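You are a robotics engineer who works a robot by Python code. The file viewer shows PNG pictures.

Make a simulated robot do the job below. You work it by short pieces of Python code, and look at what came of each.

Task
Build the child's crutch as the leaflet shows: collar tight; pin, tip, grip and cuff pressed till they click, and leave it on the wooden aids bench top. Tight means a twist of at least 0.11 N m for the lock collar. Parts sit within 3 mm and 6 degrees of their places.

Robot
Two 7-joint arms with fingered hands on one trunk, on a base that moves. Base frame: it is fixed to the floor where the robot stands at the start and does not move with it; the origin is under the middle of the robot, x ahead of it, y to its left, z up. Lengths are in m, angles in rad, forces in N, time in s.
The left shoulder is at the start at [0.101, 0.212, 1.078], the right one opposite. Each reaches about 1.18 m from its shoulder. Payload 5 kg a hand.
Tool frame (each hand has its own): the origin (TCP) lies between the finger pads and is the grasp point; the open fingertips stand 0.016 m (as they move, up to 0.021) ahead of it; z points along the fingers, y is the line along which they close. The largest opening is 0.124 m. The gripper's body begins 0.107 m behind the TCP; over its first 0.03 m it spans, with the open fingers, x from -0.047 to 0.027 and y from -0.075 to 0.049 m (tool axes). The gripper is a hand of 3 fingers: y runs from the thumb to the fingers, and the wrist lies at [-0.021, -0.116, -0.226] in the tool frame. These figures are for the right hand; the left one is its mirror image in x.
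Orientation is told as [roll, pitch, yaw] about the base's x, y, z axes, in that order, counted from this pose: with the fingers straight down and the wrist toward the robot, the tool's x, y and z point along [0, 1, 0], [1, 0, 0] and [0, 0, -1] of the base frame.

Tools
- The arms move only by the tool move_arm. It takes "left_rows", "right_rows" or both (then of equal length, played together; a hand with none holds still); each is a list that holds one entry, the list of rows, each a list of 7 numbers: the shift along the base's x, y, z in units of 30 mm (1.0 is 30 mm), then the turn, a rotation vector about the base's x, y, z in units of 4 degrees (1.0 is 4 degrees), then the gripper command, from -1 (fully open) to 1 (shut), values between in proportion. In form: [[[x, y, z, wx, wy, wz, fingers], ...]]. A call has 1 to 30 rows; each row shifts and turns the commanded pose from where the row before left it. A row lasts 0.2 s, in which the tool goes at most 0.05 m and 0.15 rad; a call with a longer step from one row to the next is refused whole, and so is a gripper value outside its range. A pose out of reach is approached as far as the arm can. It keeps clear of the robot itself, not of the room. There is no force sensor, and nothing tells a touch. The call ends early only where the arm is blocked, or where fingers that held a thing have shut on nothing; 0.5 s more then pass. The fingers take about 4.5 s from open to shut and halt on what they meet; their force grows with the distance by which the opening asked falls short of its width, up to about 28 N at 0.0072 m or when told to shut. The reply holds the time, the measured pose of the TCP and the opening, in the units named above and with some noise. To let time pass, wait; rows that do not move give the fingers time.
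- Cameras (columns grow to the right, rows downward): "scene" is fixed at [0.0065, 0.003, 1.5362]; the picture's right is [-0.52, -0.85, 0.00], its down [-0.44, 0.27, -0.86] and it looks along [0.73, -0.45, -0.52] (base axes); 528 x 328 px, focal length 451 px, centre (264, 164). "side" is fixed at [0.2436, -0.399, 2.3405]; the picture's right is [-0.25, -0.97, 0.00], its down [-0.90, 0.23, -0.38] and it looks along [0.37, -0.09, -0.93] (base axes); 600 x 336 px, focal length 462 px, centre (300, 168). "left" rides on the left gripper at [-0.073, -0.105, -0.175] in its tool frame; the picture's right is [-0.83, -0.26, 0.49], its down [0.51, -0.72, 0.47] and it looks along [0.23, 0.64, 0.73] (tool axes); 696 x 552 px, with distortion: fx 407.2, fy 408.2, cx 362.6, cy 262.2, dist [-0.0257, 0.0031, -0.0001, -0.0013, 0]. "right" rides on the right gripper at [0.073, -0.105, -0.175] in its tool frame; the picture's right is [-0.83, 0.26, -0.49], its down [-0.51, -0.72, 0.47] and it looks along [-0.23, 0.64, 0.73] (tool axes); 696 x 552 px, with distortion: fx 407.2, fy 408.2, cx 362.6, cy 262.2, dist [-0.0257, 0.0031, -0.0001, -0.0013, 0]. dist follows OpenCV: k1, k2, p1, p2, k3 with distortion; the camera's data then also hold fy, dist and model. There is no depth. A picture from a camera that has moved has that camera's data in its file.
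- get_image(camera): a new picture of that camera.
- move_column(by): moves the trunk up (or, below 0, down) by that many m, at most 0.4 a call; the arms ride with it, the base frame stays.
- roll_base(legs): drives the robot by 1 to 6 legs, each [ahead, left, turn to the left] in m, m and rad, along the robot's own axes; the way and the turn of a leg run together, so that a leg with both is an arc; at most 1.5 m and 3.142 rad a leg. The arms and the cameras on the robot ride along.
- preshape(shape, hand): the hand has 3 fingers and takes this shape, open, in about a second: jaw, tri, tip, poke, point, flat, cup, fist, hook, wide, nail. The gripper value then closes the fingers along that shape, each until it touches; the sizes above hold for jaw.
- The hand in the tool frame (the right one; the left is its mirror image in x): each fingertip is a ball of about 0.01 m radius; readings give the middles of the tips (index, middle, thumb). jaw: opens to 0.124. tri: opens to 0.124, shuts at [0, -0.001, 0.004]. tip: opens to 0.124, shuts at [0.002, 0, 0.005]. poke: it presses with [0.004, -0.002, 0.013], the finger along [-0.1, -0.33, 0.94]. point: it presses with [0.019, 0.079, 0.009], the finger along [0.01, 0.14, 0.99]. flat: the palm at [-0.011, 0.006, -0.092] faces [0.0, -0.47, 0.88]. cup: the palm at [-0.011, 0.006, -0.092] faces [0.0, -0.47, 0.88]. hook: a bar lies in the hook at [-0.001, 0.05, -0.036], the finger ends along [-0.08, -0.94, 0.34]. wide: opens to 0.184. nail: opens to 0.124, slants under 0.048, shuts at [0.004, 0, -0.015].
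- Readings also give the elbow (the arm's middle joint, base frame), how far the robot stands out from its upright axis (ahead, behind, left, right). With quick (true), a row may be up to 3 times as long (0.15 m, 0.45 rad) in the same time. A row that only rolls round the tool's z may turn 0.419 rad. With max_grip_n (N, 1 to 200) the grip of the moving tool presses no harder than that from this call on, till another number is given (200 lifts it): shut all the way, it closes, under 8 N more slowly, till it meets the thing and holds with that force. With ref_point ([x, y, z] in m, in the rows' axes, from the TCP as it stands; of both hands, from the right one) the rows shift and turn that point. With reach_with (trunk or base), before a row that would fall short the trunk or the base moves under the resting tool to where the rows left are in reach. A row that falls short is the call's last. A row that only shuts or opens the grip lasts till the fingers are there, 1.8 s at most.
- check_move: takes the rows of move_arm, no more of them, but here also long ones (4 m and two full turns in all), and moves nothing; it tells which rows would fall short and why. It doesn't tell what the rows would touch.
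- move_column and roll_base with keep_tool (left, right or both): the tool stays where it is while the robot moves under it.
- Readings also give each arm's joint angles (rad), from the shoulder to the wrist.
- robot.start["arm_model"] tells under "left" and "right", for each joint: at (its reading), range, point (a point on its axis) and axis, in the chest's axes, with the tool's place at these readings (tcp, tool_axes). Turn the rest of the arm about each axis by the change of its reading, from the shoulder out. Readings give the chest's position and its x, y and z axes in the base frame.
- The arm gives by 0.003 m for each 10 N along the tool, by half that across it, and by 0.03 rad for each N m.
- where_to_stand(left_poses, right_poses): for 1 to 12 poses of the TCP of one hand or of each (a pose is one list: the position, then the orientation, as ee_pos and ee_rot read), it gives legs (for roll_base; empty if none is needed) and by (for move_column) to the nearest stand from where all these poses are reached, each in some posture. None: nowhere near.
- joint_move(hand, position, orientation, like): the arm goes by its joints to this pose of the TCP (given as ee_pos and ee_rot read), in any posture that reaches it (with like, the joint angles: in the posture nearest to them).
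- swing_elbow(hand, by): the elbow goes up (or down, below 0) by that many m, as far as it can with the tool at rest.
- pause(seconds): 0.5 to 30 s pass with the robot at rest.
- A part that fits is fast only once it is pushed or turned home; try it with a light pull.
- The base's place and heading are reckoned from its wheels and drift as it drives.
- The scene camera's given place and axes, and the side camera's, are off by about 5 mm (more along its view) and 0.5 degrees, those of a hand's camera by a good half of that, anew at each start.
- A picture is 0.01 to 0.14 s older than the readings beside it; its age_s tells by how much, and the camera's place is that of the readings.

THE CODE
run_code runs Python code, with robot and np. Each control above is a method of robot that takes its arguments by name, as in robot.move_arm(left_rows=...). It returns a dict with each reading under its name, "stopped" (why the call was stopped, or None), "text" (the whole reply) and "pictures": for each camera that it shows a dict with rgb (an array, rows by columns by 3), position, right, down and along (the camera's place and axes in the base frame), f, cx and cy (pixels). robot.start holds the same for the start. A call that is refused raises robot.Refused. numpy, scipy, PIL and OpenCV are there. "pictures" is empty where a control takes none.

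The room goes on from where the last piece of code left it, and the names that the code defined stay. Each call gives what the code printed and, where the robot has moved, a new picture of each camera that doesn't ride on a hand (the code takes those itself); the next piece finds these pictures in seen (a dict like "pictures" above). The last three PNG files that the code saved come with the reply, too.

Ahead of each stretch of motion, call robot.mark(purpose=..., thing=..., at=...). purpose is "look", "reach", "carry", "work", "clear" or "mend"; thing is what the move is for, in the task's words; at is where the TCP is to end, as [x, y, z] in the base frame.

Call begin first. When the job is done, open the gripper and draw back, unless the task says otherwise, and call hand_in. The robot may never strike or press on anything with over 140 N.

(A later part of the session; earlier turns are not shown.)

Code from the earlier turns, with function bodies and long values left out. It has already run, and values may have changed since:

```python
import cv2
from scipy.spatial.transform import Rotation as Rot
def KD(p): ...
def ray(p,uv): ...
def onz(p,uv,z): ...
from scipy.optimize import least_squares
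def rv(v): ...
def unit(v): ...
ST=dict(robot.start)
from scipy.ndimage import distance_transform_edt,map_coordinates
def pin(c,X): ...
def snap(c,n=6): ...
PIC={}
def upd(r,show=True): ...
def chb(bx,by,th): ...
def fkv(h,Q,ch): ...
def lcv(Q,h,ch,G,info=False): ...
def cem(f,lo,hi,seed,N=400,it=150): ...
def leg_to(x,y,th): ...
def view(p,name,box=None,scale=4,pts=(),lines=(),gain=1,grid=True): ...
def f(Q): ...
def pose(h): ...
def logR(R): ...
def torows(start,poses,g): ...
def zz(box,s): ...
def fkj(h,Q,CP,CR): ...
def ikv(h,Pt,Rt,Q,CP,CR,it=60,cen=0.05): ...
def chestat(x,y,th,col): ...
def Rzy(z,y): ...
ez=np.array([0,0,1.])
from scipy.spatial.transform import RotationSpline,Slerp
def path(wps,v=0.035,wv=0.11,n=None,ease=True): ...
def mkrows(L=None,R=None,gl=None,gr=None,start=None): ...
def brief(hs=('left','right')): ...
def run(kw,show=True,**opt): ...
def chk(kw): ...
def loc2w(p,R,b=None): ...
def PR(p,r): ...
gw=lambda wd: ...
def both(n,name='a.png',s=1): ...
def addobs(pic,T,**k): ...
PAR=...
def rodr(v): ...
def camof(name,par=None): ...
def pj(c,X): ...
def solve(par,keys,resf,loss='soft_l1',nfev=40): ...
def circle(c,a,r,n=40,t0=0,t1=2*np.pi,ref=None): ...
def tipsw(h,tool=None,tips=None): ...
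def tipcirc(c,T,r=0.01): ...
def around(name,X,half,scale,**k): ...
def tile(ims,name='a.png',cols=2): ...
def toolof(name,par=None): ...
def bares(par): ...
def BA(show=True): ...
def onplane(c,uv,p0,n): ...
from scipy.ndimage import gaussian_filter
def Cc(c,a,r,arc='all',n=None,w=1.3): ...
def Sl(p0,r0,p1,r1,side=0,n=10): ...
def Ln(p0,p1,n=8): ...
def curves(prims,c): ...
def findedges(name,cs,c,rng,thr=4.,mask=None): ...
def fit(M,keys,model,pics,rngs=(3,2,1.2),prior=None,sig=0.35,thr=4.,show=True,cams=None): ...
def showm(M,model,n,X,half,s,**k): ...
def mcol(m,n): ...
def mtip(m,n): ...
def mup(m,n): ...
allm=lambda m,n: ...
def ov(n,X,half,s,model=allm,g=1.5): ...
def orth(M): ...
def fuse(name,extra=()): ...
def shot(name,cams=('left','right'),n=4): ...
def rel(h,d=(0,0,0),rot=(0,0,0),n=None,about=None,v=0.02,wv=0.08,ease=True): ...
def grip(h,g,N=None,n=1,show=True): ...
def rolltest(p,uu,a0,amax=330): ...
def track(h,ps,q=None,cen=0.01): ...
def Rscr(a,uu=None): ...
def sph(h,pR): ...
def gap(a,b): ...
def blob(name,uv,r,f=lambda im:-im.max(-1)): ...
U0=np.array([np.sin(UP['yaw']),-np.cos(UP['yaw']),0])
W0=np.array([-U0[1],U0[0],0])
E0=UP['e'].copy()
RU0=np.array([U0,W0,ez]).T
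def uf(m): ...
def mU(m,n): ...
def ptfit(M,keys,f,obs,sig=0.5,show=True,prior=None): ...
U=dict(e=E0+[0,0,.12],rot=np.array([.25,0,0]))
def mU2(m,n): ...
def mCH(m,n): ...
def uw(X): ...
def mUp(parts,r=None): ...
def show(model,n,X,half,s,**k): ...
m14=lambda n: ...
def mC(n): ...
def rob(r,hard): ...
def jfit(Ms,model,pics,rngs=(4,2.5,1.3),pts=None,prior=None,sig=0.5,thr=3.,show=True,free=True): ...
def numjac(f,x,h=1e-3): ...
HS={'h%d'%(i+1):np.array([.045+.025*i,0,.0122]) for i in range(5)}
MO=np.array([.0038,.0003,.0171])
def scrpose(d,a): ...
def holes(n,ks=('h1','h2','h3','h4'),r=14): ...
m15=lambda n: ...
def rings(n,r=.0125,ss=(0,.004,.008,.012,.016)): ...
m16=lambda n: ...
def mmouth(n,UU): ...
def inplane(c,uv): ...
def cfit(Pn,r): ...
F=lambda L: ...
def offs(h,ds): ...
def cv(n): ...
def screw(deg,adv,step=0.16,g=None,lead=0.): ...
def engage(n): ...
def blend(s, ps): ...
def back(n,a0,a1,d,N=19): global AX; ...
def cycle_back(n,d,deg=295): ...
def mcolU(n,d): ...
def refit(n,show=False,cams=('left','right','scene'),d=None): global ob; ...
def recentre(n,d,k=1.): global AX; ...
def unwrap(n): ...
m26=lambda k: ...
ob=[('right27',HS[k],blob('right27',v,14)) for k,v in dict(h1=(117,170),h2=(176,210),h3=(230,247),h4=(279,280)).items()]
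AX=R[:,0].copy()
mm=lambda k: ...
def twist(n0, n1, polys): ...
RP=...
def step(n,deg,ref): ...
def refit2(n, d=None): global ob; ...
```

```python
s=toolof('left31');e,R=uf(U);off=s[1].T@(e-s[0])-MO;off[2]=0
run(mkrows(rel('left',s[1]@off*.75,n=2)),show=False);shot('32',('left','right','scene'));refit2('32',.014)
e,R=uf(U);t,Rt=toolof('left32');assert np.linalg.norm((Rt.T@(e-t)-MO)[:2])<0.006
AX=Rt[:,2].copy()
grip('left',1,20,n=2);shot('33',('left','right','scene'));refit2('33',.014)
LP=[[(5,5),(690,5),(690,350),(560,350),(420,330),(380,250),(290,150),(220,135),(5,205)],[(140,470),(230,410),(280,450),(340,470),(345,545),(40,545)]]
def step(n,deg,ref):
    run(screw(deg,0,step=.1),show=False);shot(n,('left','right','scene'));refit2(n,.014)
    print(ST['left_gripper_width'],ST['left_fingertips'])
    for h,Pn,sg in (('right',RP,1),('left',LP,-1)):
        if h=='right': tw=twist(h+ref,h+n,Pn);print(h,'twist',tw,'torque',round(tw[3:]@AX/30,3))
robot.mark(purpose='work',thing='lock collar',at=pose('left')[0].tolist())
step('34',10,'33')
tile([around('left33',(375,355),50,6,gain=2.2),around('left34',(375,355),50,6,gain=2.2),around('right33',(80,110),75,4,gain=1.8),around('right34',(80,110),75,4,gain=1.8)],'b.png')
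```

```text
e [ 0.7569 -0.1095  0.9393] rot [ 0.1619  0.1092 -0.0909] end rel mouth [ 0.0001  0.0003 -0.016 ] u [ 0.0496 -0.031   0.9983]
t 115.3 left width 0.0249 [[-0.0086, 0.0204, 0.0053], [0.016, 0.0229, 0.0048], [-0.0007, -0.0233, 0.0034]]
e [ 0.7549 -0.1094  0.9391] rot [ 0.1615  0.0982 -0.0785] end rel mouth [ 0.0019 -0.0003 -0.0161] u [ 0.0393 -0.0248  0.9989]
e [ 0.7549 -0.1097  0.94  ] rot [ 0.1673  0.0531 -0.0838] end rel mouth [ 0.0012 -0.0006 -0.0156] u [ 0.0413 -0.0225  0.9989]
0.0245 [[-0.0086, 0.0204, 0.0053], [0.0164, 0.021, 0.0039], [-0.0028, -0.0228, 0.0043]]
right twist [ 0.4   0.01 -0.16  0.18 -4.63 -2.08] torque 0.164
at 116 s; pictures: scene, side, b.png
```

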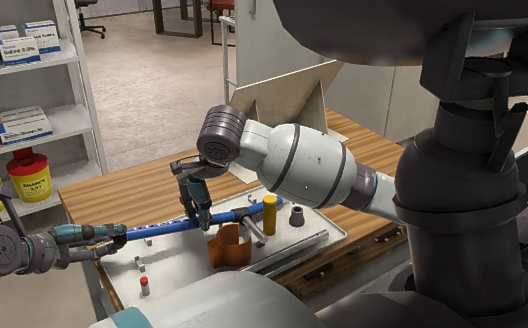

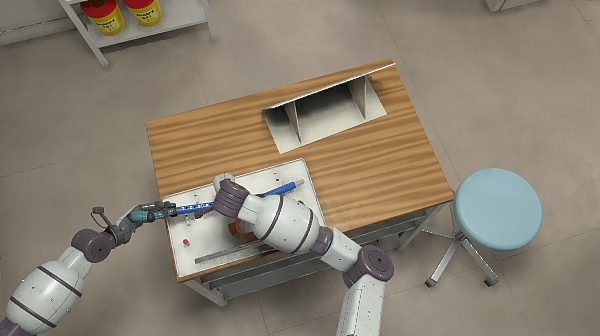

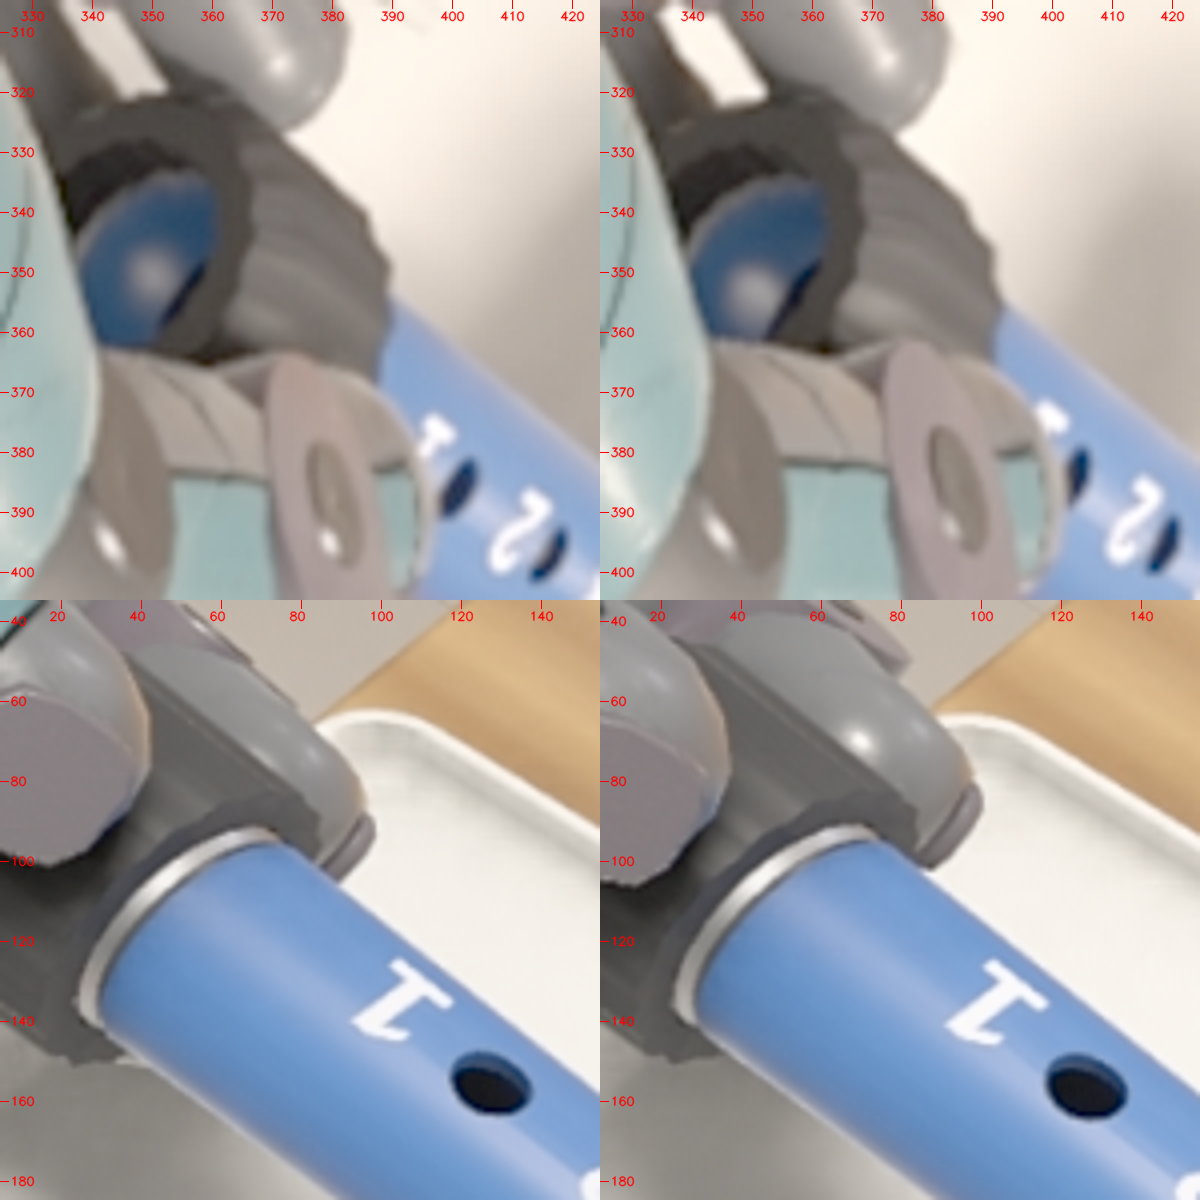

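```python
step('35',6,'33')
tile([around('left35',(375,355),50,6,gain=2.2),around('right35',(80,110),75,4,gain=1.8)],'b.png')
```

```text
e [ 0.7556 -0.1096  0.9393] rot [ 0.1671  0.022  -0.0889] end rel mouth [ 0.0013 -0.0003 -0.0159] u [ 0.0397 -0.0248  0.9989]
0.0239 [[-0.0086, 0.0204, 0.0053], [0.0163, 0.022, 0.0049], [-0.0028, -0.0228, 0.0043]]
right twist [ 0.23 -0.28 -0.2   0.11 -6.87 -3.43] torque 0.245
at 117 s; pictures: scene, side, b.png
```

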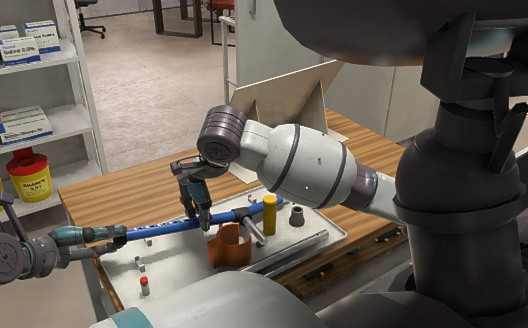

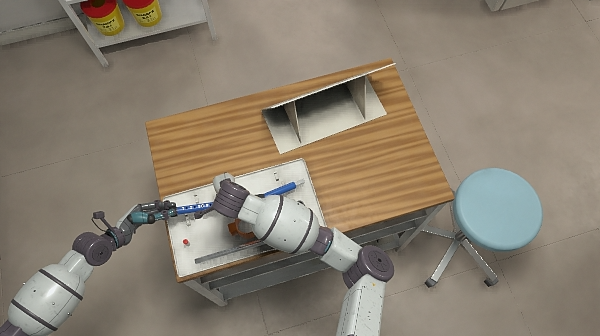

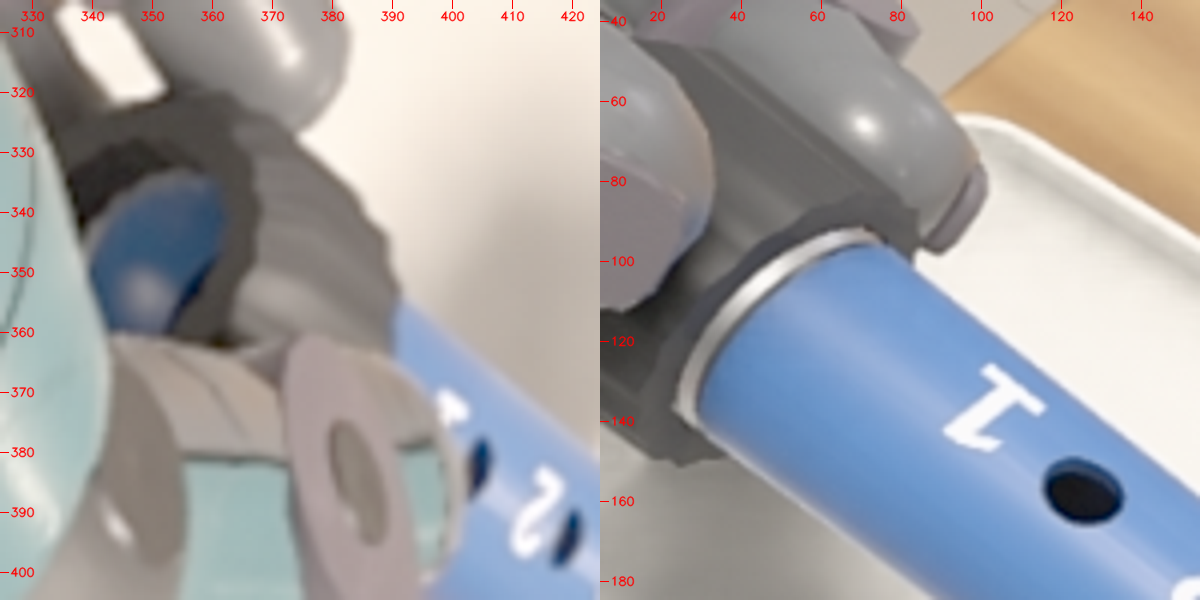

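```python
UL=unit(np.r_[(PAR['Xlh']-PAR['Xle'])[:2],0]);WL=np.array([-UL[1],UL[0],0]);print(UL)
LO=dict(c=PAR['Xlh']-ez*.0093-UL*.17,rot=np.zeros(3),r=.0094,L=.4)
def mlo(n):
    u_=rodr(LO['rot'])@UL;c=LO['c'];o=[Sl(c-u_*.19,LO['r'],c+u_*.19,LO['r'],n=40)]
    return o
Rl=Rzy(-ez,WL);pg=LO['c']-UL*.095;pg[2]=0.8535+0.0168
robot.mark(purpose='clear',thing='lock collar',at=(pose('left')[0]-AX*.05).tolist())
grip('left',gw(0.042),show=False)
p0,R0_=pose('left')
pL=path([(p0,R0_),(p0-AX*.04,R0_),(np.array([.67,-.075,.955]),Slerp([0,1],Rot.from_matrix([R0_,Rl]))(.55).as_matrix()),(np.array([.595,-.17,.935]),Rl),(pg+[0,0,.04],Rl)],wv=.125)
n=len(pL);pR=[pose('right')]*3+rel('right',[-.0005,.001,-.022],n=6);pR+=[pR[-1]]*(n-len(pR))
print(n,min(gap(a_,b_) for a_,b_ in zip(pL,pR)),pg)
kw=mkrows(pL,pR,gl=[gw(.042)]*4+[gw(.031)]*(n-4));assert chk(kw)
robot.mark(purpose='reach',thing='lower tube',at=pg.tolist())
run(kw);shot('36',('left','right','scene','side'));both('36')
```

```text
[ 0.049  -0.9988  0.    ]
18 0.016115801009682712 [ 0.6037 -0.2462  0.8703]
every row is in reach
t 122.9 stopped: None
left [0.6027, -0.2463, 0.9101] [0.01, 0.0, 0.044] w 0.0304 q [1.703, 0.543, -1.627, 2.208, 0.616, -1.655, 1.695] elb [0.5012, 0.2095, 1.1532]
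right [0.748, -0.2869, 0.8921] [0.005, 0.17, 0.043] w 0.0178 q [1.216, 0.513, -0.864, 1.843, 0.595, -1.634, 0.846] elb [0.4088, -0.6401, 0.9935]
left joints allow a turn about the tool's z of : [1.92, -0.349]
right joints allow a turn about the tool's z of : [2.094, -3.665]
at 123 s; pictures: scene, side, a.png
```

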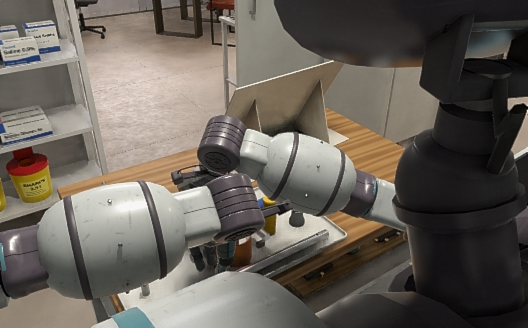

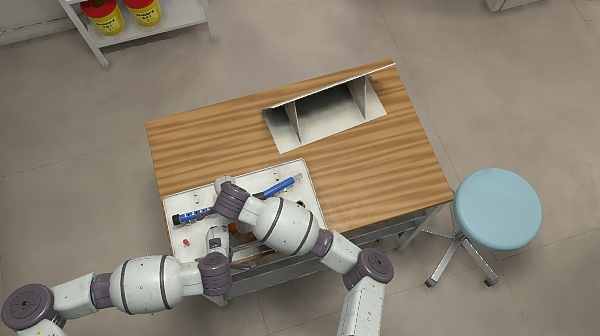

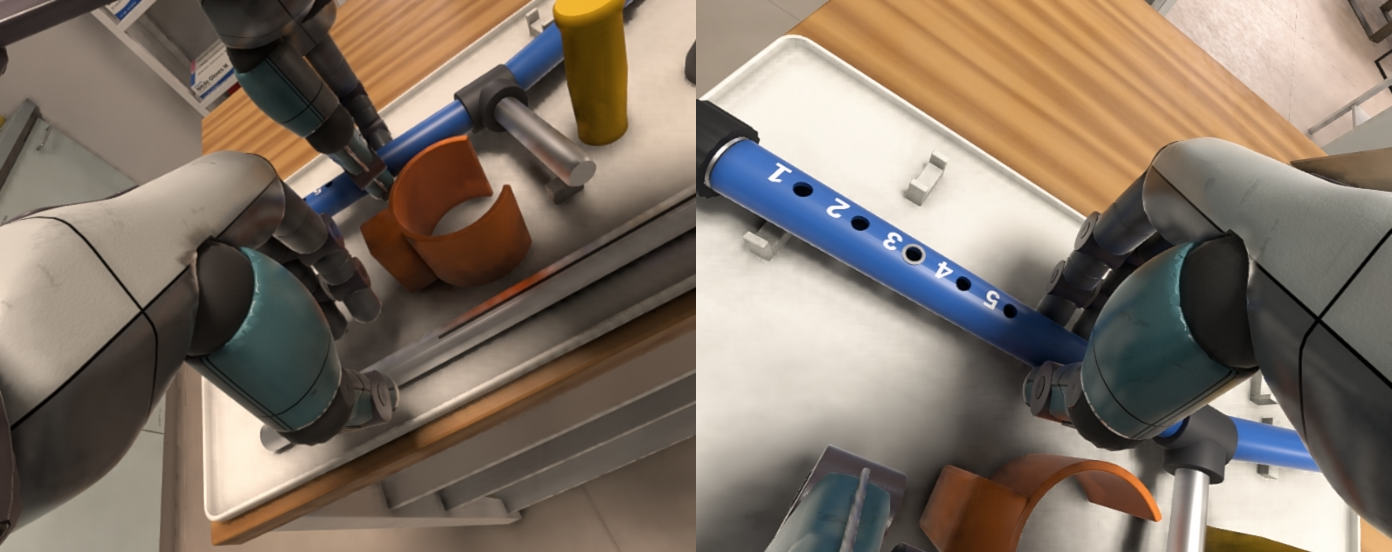

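```python
ob=[('right36',HS[k],blob('right36',v,14)) for k,v in dict(h1=(106,189),h2=(164,223),h3=(217,254),h4=(267,283)).items()]
ptfit(U,['e','rot'],uf,ob+[('left36',(.28,-.11,0),(583,172))])
PIC['left36']['occ']=[[(0,225),(220,148),(280,170),(345,230),(385,310),(340,340),(400,375),(400,425),(320,450),(190,370),(0,552)]]
m36=lambda k:mUp({'left':'bc','right':'ad','side':'d'}[PIC[k]['cam']])
jfit([(U,['e','rot'])],m36,['left36','right36','side36'],pts=lambda:[(k,uw(X),uv,.4) for k,X,uv in ob]+[('left36',PAR['Xcft'],np.array([467,136]),1),('left36',PAR['Xcnt'],np.array([507,185]),1)])
for s_ in (.035,.18,.24): print(s_,RU0.T@(uw([s_,0,0])-E0))
jfit([(LO,['c','rot','r'])],mlo,['left36','right0','right1','right6','left6','scene3','left0'],prior=lambda:[LO['rot'][0]/1e-4,LO['rot'][1]/1e-4,((LO['c']-PAR['Xlh'])@UL+.17)/1e-4],free=False,rngs=(2.5,1.5))
print('hole rel axis',(PAR['Xlh']-LO['c'])@WL,(PAR['Xlh']-LO['c'])[2],(PAR['Xle']-LO['c'])@WL)
c=camof('left36');print('rim',[onz(c,uv,.866) for uv in [(400,425),(500,370),(205,400),(210,500)]])
tile([show(mlo,'left36',(440,370),(200,120),3,gain=1.3,pts=[PAR['Xle'],LO['c']-UL*.2])],'b.png',1)
```

```text
[-0.1 -0.  -0.  -0.1 -0.   0.6  0.6  0.1 -0.9  0.1] {'e': array([ 739.7, -107.7,  896.3]), 'rot': array([29.4, 80.6, -7.5])}
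left36 28/32 0.10 | right36 61/64 0.42 | side36 24/24 0.11 | pts [0.4 0.1 0.6 0.3 0.2 1. ]
  e [ 739.  -107.1  897.3]+-[0.7 0.4 0.9]  rot [ 41.4 131.8  -1.6]+-[3.9 6.8 1.7]  n_left36 [ 0.9 -0.9  0.8 -0.3  0.1  0.4]  n_right36 [ 0.1  0.5  0.1 -0.1 -0.2 -0.4]
0.035 [0.0344 0.0013 0.0185]
0.18 [0.1793 0.0006 0.0116]
0.24 [0.2392 0.0003 0.0087]
left36 40/80 0.19 | right0 59/80 0.13 | right1 66/80 0.18 | right6 66/80 0.11 | left6 38/80 0.48 | scene3 71/80 0.15 | left0 18/80 0.09
  c [ 608.9 -341.1  862.3]+-[0.1 0.1 0.3]  rot [-0.  -0.   0.4]+-[0.1 0.1 0.5]  r 9.5+-[0.]
hole rel axis -0.0004522202423176843 0.010211556213973627 -0.0004522202423176835
rim [array([ 0.5703, -0.2408,  0.866 ]), array([ 0.5758, -0.3054,  0.866 ]), array([ 0.6483, -0.0854,  0.866 ]), array([ 0.5741, -0.0916,  0.866 ])]
at 123 s; pictures: b.png
```

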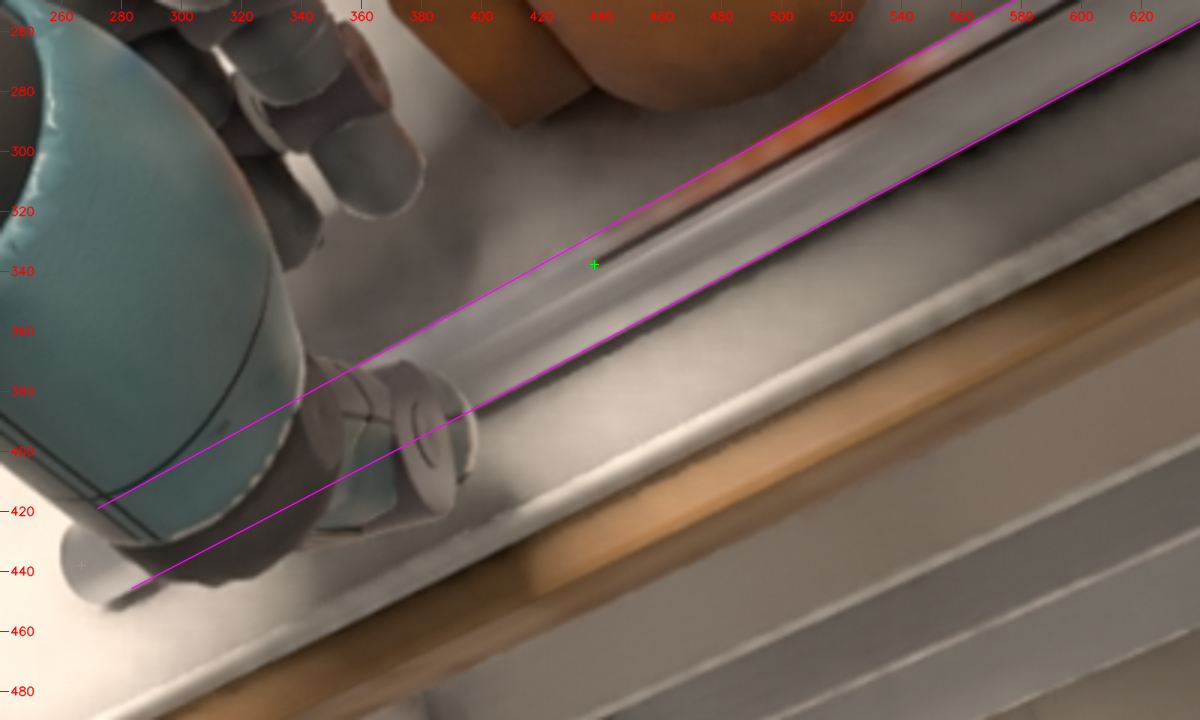

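```python
def line2(obs,u):
    A=[];b=[];e1=unit(np.cross(ez,u));e2=np.cross(u,e1)
    for n,uv in obs:
        o,d=ray(camof(n),uv);nn=unit(np.cross(d,u));A.append([nn@e1,nn@e2]);b.append(nn@o)
    x=np.linalg.lstsq(np.array(A),np.array(b),rcond=None)[0];return e1*x[0]+e2*x[1],(np.array(A)@x-b)*1000
X,r_=line2([('left6',(519.6,338.2)),('right6',(139.6,147.6)),('left36',(499.7,370.3)),('right0',zz((140,100),6)(300,1000))],UL);print((X-LO['c'])@WL,X[2],r_)
tile([around('left36',(500,370),25,8),around('left6',(520,338),25,8),around('right6',(140,148),25,8)],'b.png',3)
print(ST['left_fingertips'],toolof('left36')[0])
```

```text
-0.031740210195552024 0.8577276659342843 [-0.4625 -1.2677  3.1154 -1.4313]
[[-0.0084, 0.0259, 0.0059], [0.0145, 0.0251, 0.0052], [0.0006, -0.0257, 0.0044]] [ 0.6031 -0.2482  0.9114]
at 123 s; pictures: b.png
```

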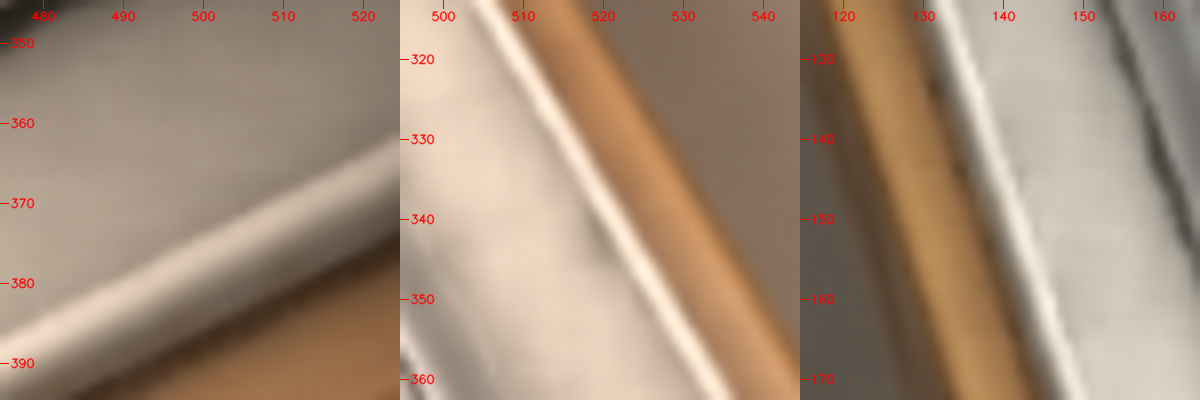

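```python
pg=LO['c']-UL*.094+WL*.001;pg[2]=0.8692
s=toolof('left36');pL=[(s[0]*.5+.5*(pg+[0,0,.028]),Rl),(pg+[0,0,.027],Rl),(pg+[0,0,.022],Rl),(pg+[0,0,.014],Rl),(pg+[0,0,.006],Rl),(pg,Rl)]
robot.mark(purpose='reach',thing='lower tube',at=pg.tolist())
run(mkrows(pL,rel('right',[-.0006,0,-.0123],n=5),gl=gw(.0235),start={'left':s}));print(ST['left_fingertips'])
shot('37',('left',))
grip('left',1,200,n=1);shot('38',('left','right'));both('38')
tile([show(mlo,'left37',(400,330),75,4,gain=1.6,pts=[PAR['Xle']]),show(mlo,'left38',(400,330),75,4,gain=1.6,pts=[PAR['Xle']])],'b.png')
```

```text
t 124.4 stopped: None
left [0.6055, -0.2458, 0.8698] [-0.003, -0.004, 0.052] w 0.0228 q [1.651, 0.548, -1.665, 2.171, 0.539, -1.604, 1.712] elb [0.4891, 0.2121, 1.1313]
right [0.7478, -0.2869, 0.8814] [0.004, 0.168, 0.043] w 0.0181 q [1.203, 0.513, -0.869, 1.834, 0.581, -1.613, 0.845] elb [0.4063, -0.6422, 0.9891]
left joints allow a turn about the tool's z of : [1.92, -0.349]
right joints allow a turn about the tool's z of : [2.094, -3.665]
[[-0.0088, 0.0208, 0.0057], [0.0155, 0.021, 0.0049], [-0.0005, -0.0221, 0.002]]
t 125.7 left width 0.0138 [[-0.0092, 0.0156, 0.0056], [0.0162, 0.0161, 0.0039], [-0.0002, -0.0166, 0.0037]]
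at 126 s; pictures: scene, side, a.png, b.png
```

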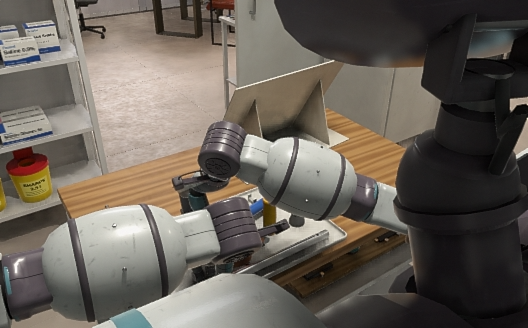

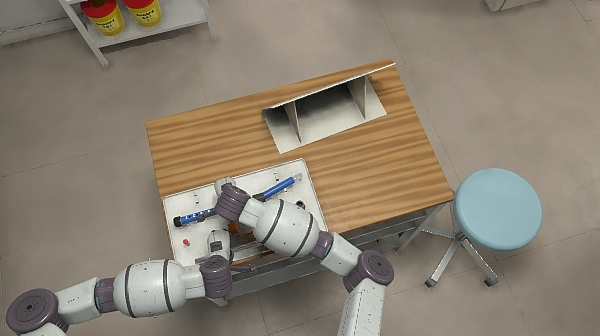

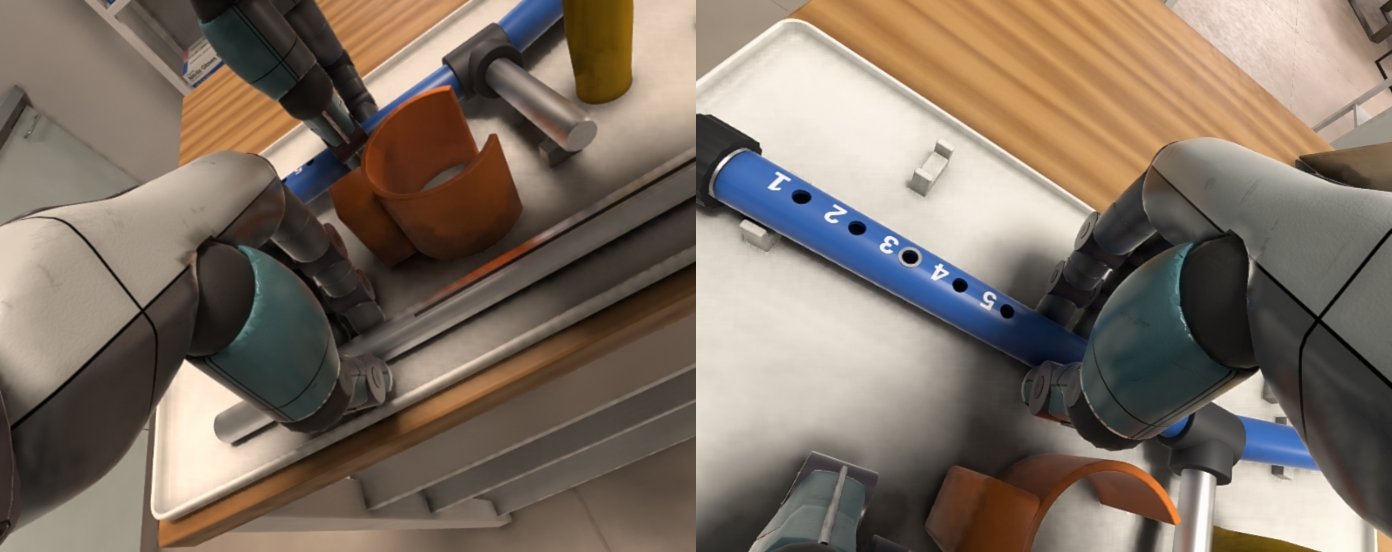

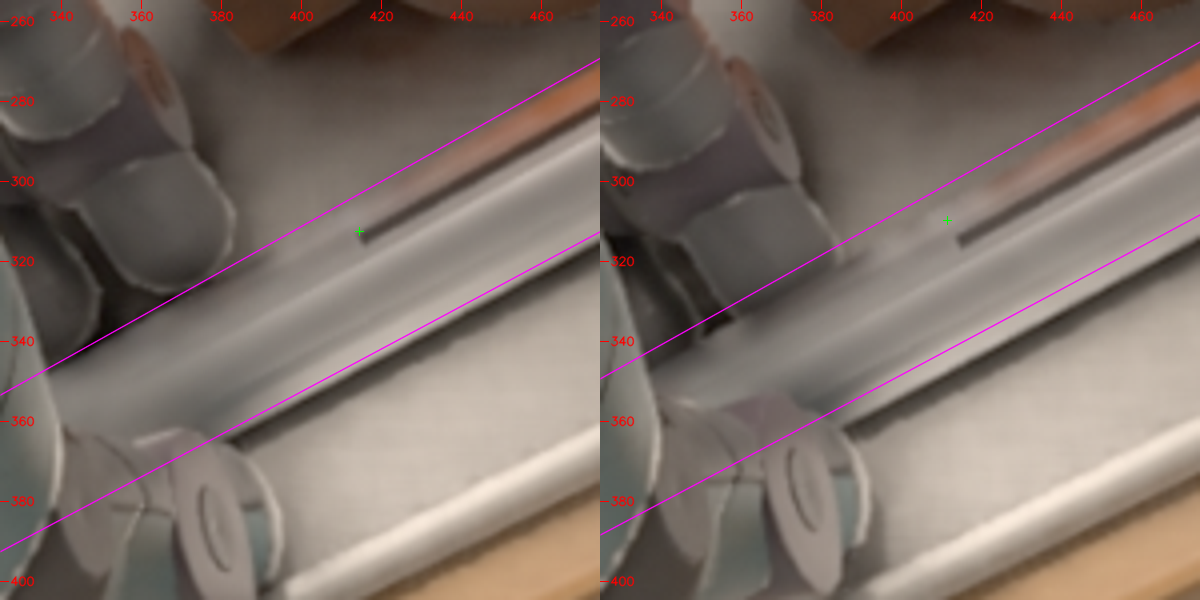

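```python
robot.mark(purpose='carry',thing='lower tube',at=(pg+[0,0,.025]).tolist())
run(mkrows(rel('left',[0.001,0.004,.025],n=4)));shot('39',('left','right','scene','side'));print(ST['left_fingertips'])
RL0=np.array([UL,WL,ez]).T
def lf(m=None): m=m or LO;return m['c'],rodr(m['rot'])@RL0
def lw(X): c,R=lf();return c+R@np.array(X,float)
def mL(a=-.19,b=.19,n=30,line=False):
    return [Sl(lw([a,0,0]),.0095,lw([b,0,0]),.0095,n=n)]
LO['c']=LO['c']+[.001,.004,.025];LO['r']=.0095
tile([show(lambda n:mL(),'left39',(450,300),(245,170),2,gain=1.4),show(lambda n:mL(),'scene39',(280,255),(80,55),6)],'b.png',1)
```

```text
t 126.8 stopped: None
left [0.6054, -0.2416, 0.8943] [-0.003, -0.002, 0.052] w 0.0133 q [1.67, 0.56, -1.632, 2.197, 0.576, -1.628, 1.696] elb [0.4867, 0.2159, 1.1411]
left joints allow a turn about the tool's z of : [1.92, -0.349]
[[-0.0092, 0.0156, 0.0056], [0.0162, 0.0161, 0.0039], [-0.0002, -0.0166, 0.0037]]
at 127 s; pictures: scene, side, b.png
```

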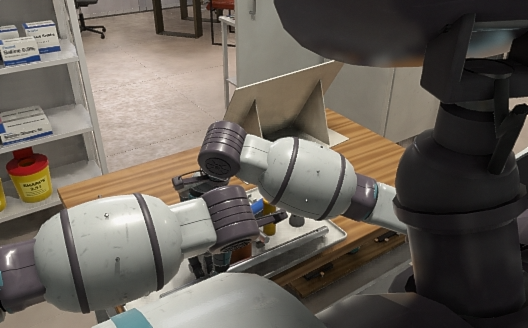

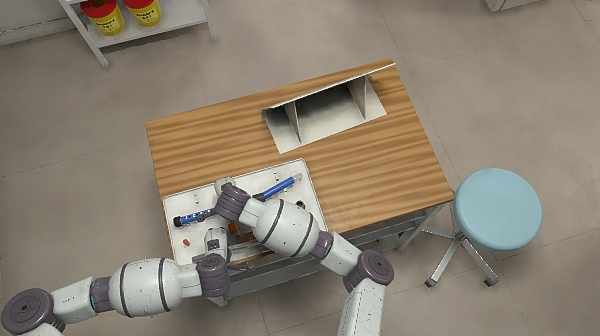

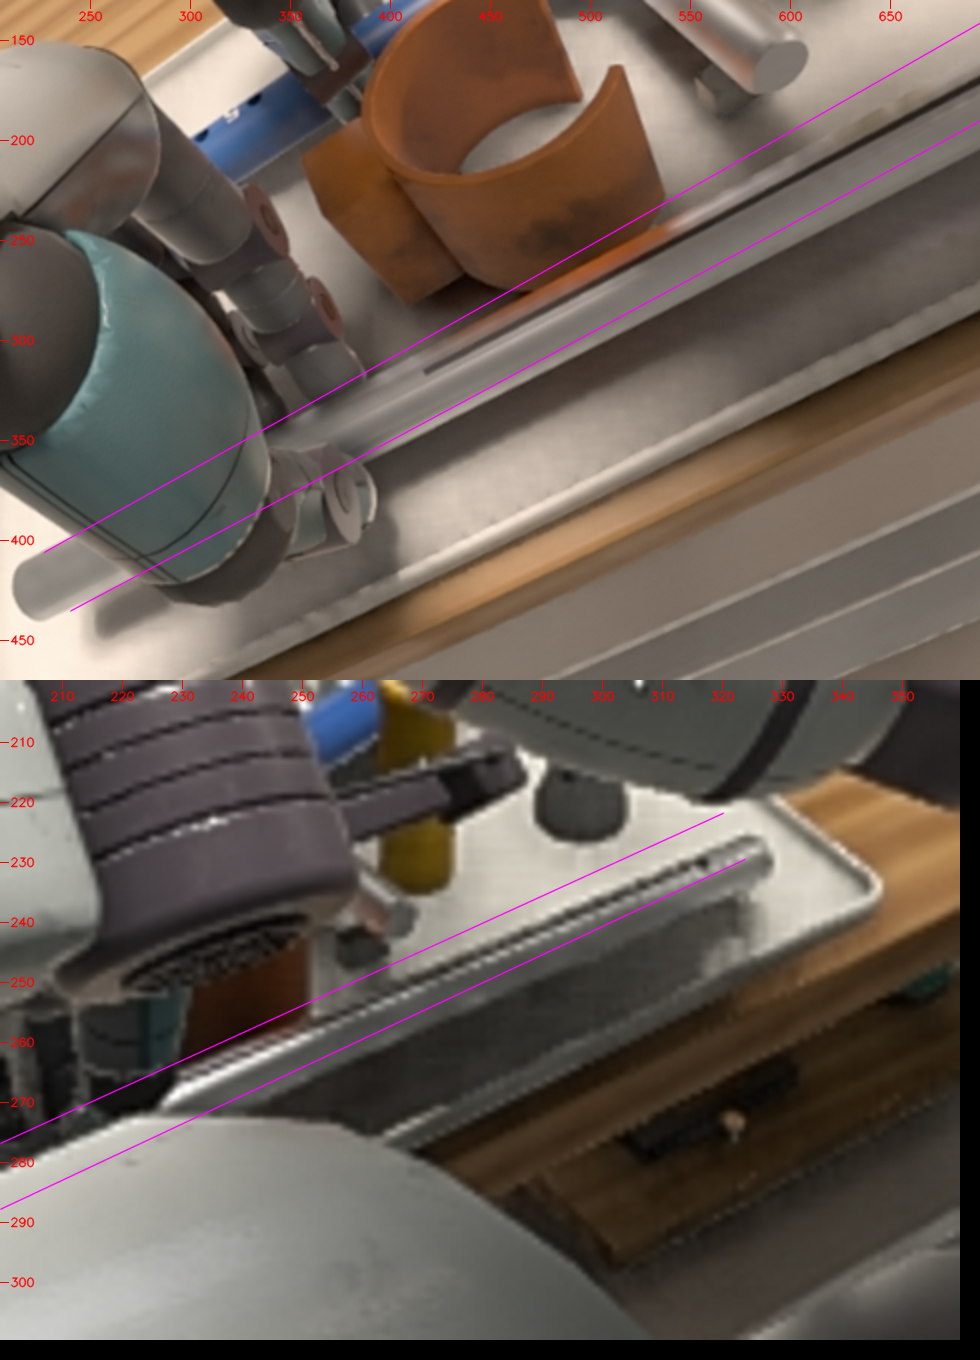

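```python
LE=RL0.T@(PAR['Xle']-np.array([.6089,-.3411,.8623]));LE[1:]=[0,.0097];LH=np.array([.17,0,.0093]);print(LE)
HOCC=[[(0,225),(220,148),(280,170),(345,230),(388,315),(340,345),(395,362),(395,405),(320,440),(190,370),(0,552)]]
PIC['left39']['occ']=HOCC
obl=[('left39',LE,np.array([417,315.7]),.7),('left39',(-.2,0,0),np.array([221,425]),2),('scene39',LH,np.array([316.6,230.1]),.4)]
tl=lambda n:(lambda t,R:R.T@(lw([-.094,0,0])-t))(*toolof(n))
jfit([(LO,['c','rot'])],lambda n:mL(-.07,.19) if n[0]=='l' else mL(-.06,.19),['left39','scene39'],rngs=(0,3,1.5),pts=lambda:[(n,lw(X),uv,s_) for n,X,uv,s_ in obl],prior=lambda:(tl('left39')-[0,0,.0068])/.001,thr=1.5)
print(tl('left39'),lw([.2,0,0]))
def inhand(M,f,n): t,R=toolof(n);c,Rm=f(M);return R.T@(c-t),R.T@Rm
LIN=inhand(LO,lf,'left39');print(LIN)
```

```text
[-0.0596  0.      0.0097]
left39 33/60 0.12 | scene39 58/60 0.16 | pts [0.2 1.8 0.1]
  c [ 607.6 -337.2  882.7]+-[0.7 0.8 0.8]  rot [ 33.1 -73.5 -12.2]+-[ 6.1 36.9  3.7]  n_left39 [-0.3  0.  -0.3  0.5  0.1 -0.5]
[-0.0012 -0.0011  0.0081] [ 0.6151 -0.537   0.8767]
(array([-0.0951, -0.0024,  0.0111]), array([[-0.9994, -0.0155, -0.0307],
       [-0.0132,  0.9972, -0.0736],
       [ 0.0318, -0.0732, -0.9968]]))
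at 127 s; pictures: none, as the robot has not moved
```

```python
def tool_for(obj,IN): Rt=obj[1]@IN[1].T;return obj[0]-Rt@IN[0],Rt
def lowat(front,R=None): R=RL0 if R is None else R;return tool_for((np.array(front)-R[:,0]*.2,R),LIN)
s=toolof('left39')
pL=path([s,lowat([.61,-.42,.897]),lowat([.612,-.29,.915]),lowat([.69,-.175,.918])],v=.03)
print(len(pL),pL[-1][0],min(gap(a_,pose('right')) for a_ in pL));kw=mkrows(pL,start={'left':s});assert chk(kw)
robot.mark(purpose='carry',thing='lower tube',at=lowat(E0-U0*.02)[0].tolist())
run(kw);shot('40',('left','right','scene','side'),6);both('40')
```

```text
15 [0.6772 0.1202 0.9259] 0.028175921918903515
every row is in reach
t 130.2 stopped: None
left [0.6783, 0.1205, 0.9258] [-0.035, 0.076, 0.064] w 0.0133 q [1.756, 1.274, -1.576, 2.087, 0.918, -1.058, 1.072] elb [0.2567, 0.4408, 1.236]
left joints allow a turn about the tool's z of : [3.84, -2.094]
at 130 s; pictures: scene, side, a.png
```

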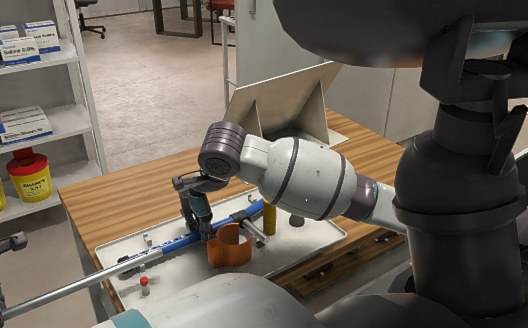

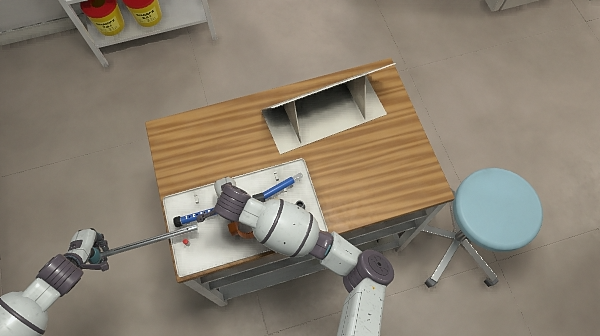

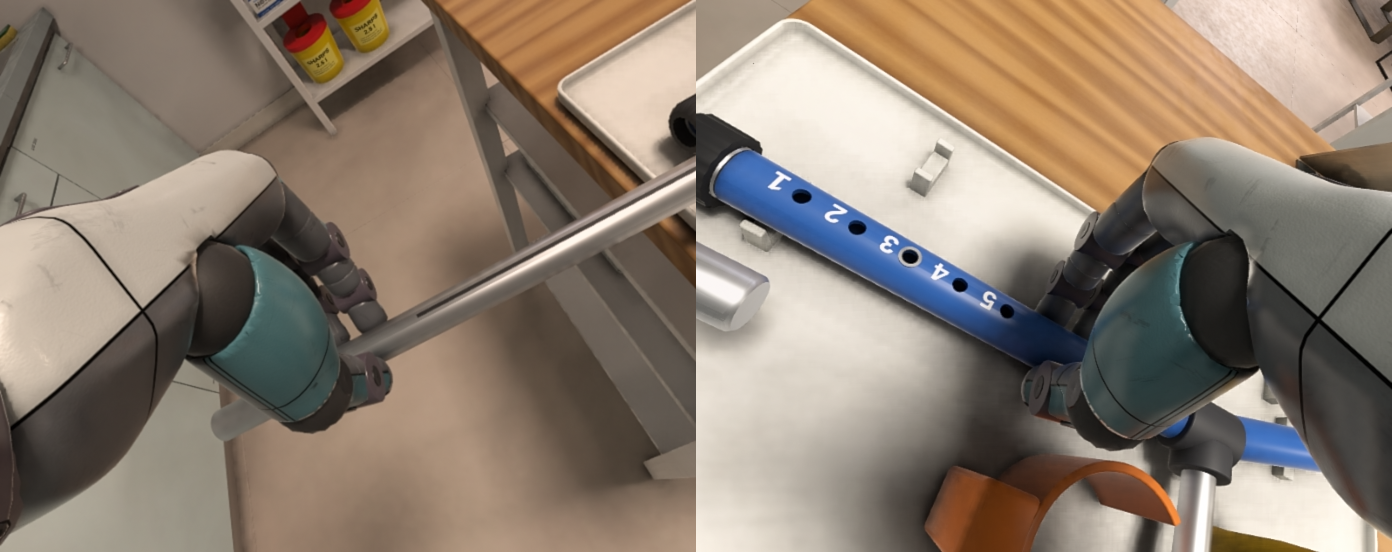

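```python
def setin(M,IN,n,R0m):
    t,R=toolof(n);M['c']=t+R@IN[0];M['rot']=logR(R@IN[1]@R0m.T)
setin(LO,LIN,'left40',RL0);U.update(e=E0-ez*.0006,rot=np.zeros(3));PIC['left40']['occ']=HOCC;ob=holes('right40')
def mcolS(n):
    e,R=uf(U);u=R[:,0];cam=PIC[n]['cam']
    if cam=='left': return [Cc(e-u*.0077,u,.01,'all')]
    return [Sl(e-u*.001,.0166,e+u*.013,.0166,n=6)]
def m40(n):
    cam=PIC[n]['cam'];ul=lf()[1][:,0]
    if cam=='left': return mL(-.07,.13)+[Ln(lw([-.05,0,.0096]),lw([.1,0,.0096]))][:0]+mL(-.197,-.175,5)+[Cc(lw([-.2,0,0]),ul,.009,'near')]
    if cam=='right': return mL(.175,.197,10)+[Cc(lw([.2,0,0]),ul,LO['rc'],'all')]+mUp('ad')
    if cam=='scene': return mL(-.06,.19)+mUp('b')
    return mL(-.04,.19)+mUp('d')+mcolS(n)+[Sl(uw([.02,0,0]),.0123,uw([.06,0,0]),.0123)]
LO['rc']=.0086
obl=[('left40',LE,np.array([417.8,315.7]),.7),('right40',(.2,0,0),np.array([53,304]),2)]
jfit([(LO,['c','rot','rc']),(U,['e','rot'])],m40,[c+'40' for c in ('left','right','scene','side')],rngs=(0,4,2.5,1.3),pts=lambda:[(n,lw(X),uv,s_) for n,X,uv,s_ in obl]+[(k,uw(X),uv,.4) for k,X,uv in ob],prior=lambda:np.r_[(tl('left40')-[0,0,.0072])/.001,U['rot'][0]/.002,(U['e'][2]-.8766)/.0007],thr=2)
LIN2=inhand(LO,lf,'left40');print(tl('left40'),lw([.2,0,0]),logR(LIN2[1]@LIN[1].T))
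tile([show(m40,'left40',(600,220),(96,75),4,gain=1.4,pts=[uw([-.0077,0,0])]),show(m40,'right40',(60,285),(64,50),6),show(m40,'scene40',(130,265),(48,37),8),show(m40,'side40',(170,230),(48,37),8)],'b.png')
```

```text
left40 57/82 0.13 | right40 78/108 0.35 | scene40 62/72 0.21 | side40 114/116 0.20 | pts [0.1 2.2 0.5 0.2 0.6 0.1]
  c [682.2  24.2 918.1]+-[0.4 0.6 0.5]  rot [ -5.6 -32.1   2.5]+-[ 3.3 37.6  1.7]  rc 8.2+-[0.1]  e [ 738.5 -106.6  877. ]+-[0.5 0.6 0.5]  rot [ -0.4 116.8   1. ]+-[1.9 9.8 1.9]  n_left40 [-0.3 -0.4  0.1  0.5  0.1 -0.5]  n_right40 [ 0.   0.3 -0.5 -0.2  0.  -0.6]
[-0.0016 -0.0007  0.0089] [ 0.6924 -0.1755  0.9195] [-0.0335 -0.0044 -0.0002]
at 130 s; pictures: b.png
```

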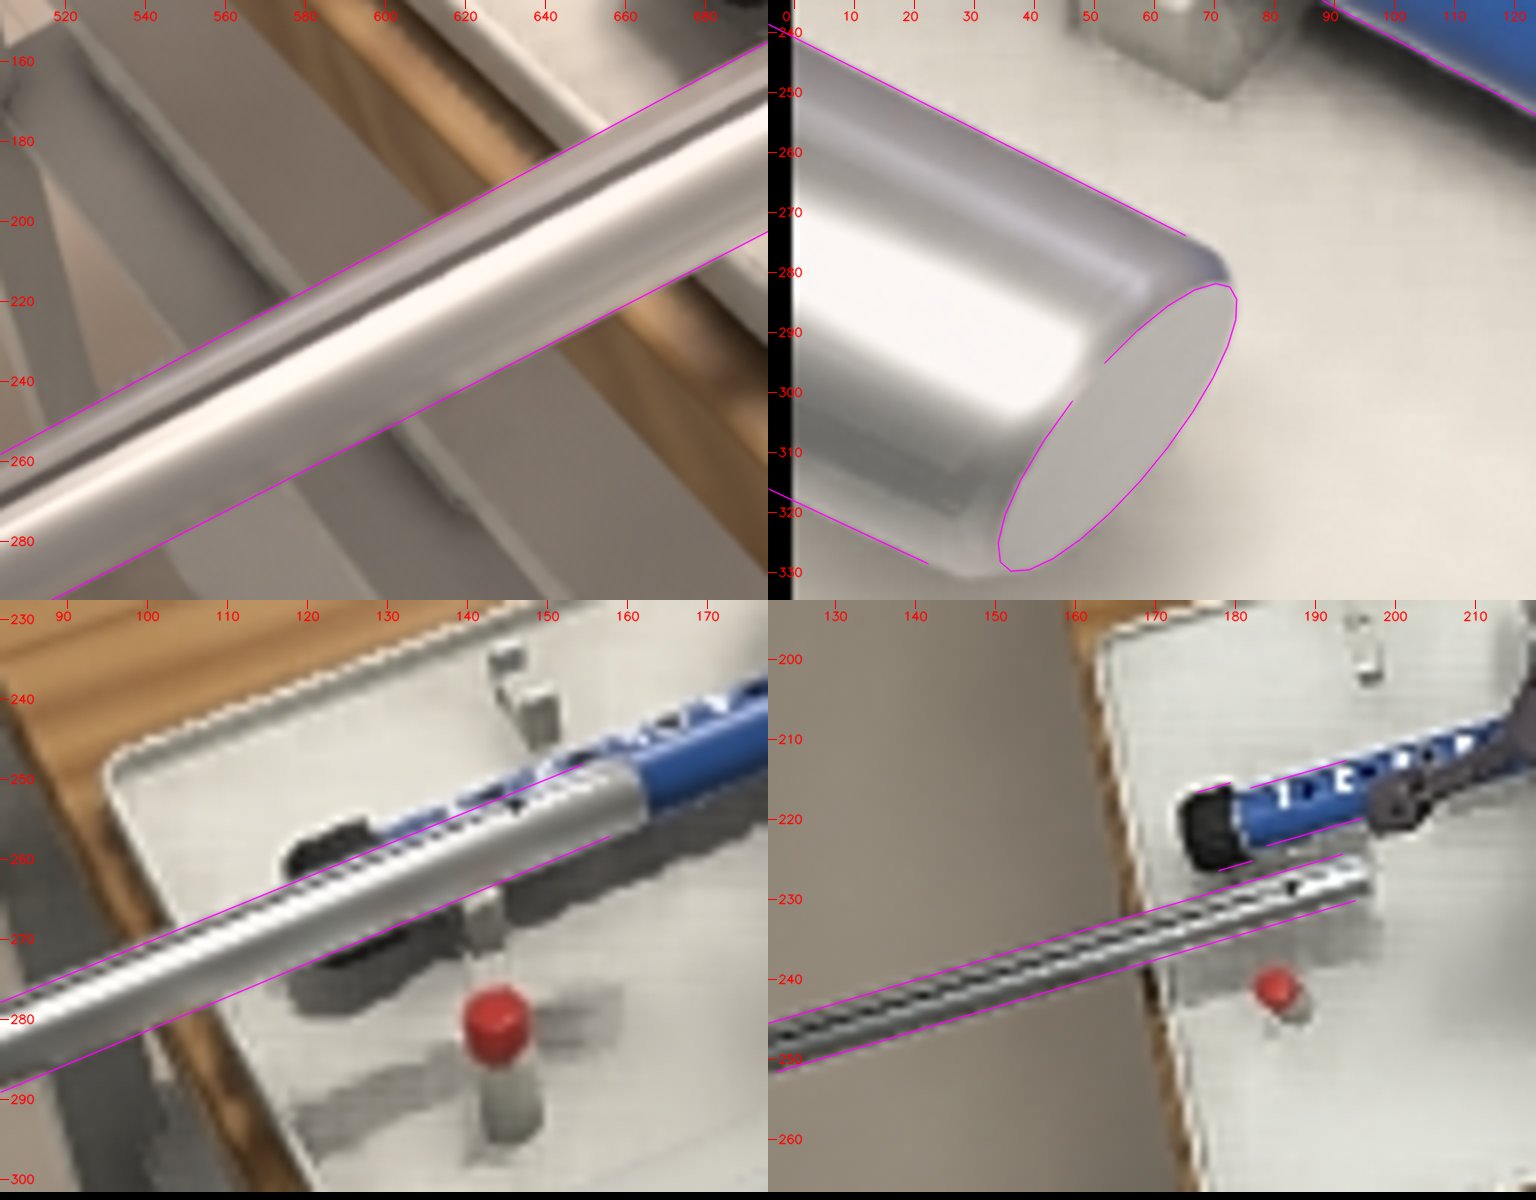

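```python
def stubm(n):
    e,R=uf(U);return [Sl(uw([.28,-.025,0]),.009,uw([.28,-.108,0]),.009),Cc(uw([.28,-.11,0]),R[:,1],.008)]
ims=[]
for rl in (0.0,0.117):
    U['rot'][1]=rl;U['rot'][0]=-rl*.05
    ims+=[show(stubm,'left38',(540,100),(80,65),3,gain=1.3),show(stubm,'scene40',(255,235),(24,19),10),around('right40',(215,257),(30,24),8,lines=[circle(uw(HS['h3']),uf(U)[1][:,2],.003),circle(uw(HS['h3']),uf(U)[1][:,2],.005)]+curves(mUp('a'),camof('right40')))]
tile(ims,'b.png',3)
```

```text
at 130 s; pictures: b.png
```

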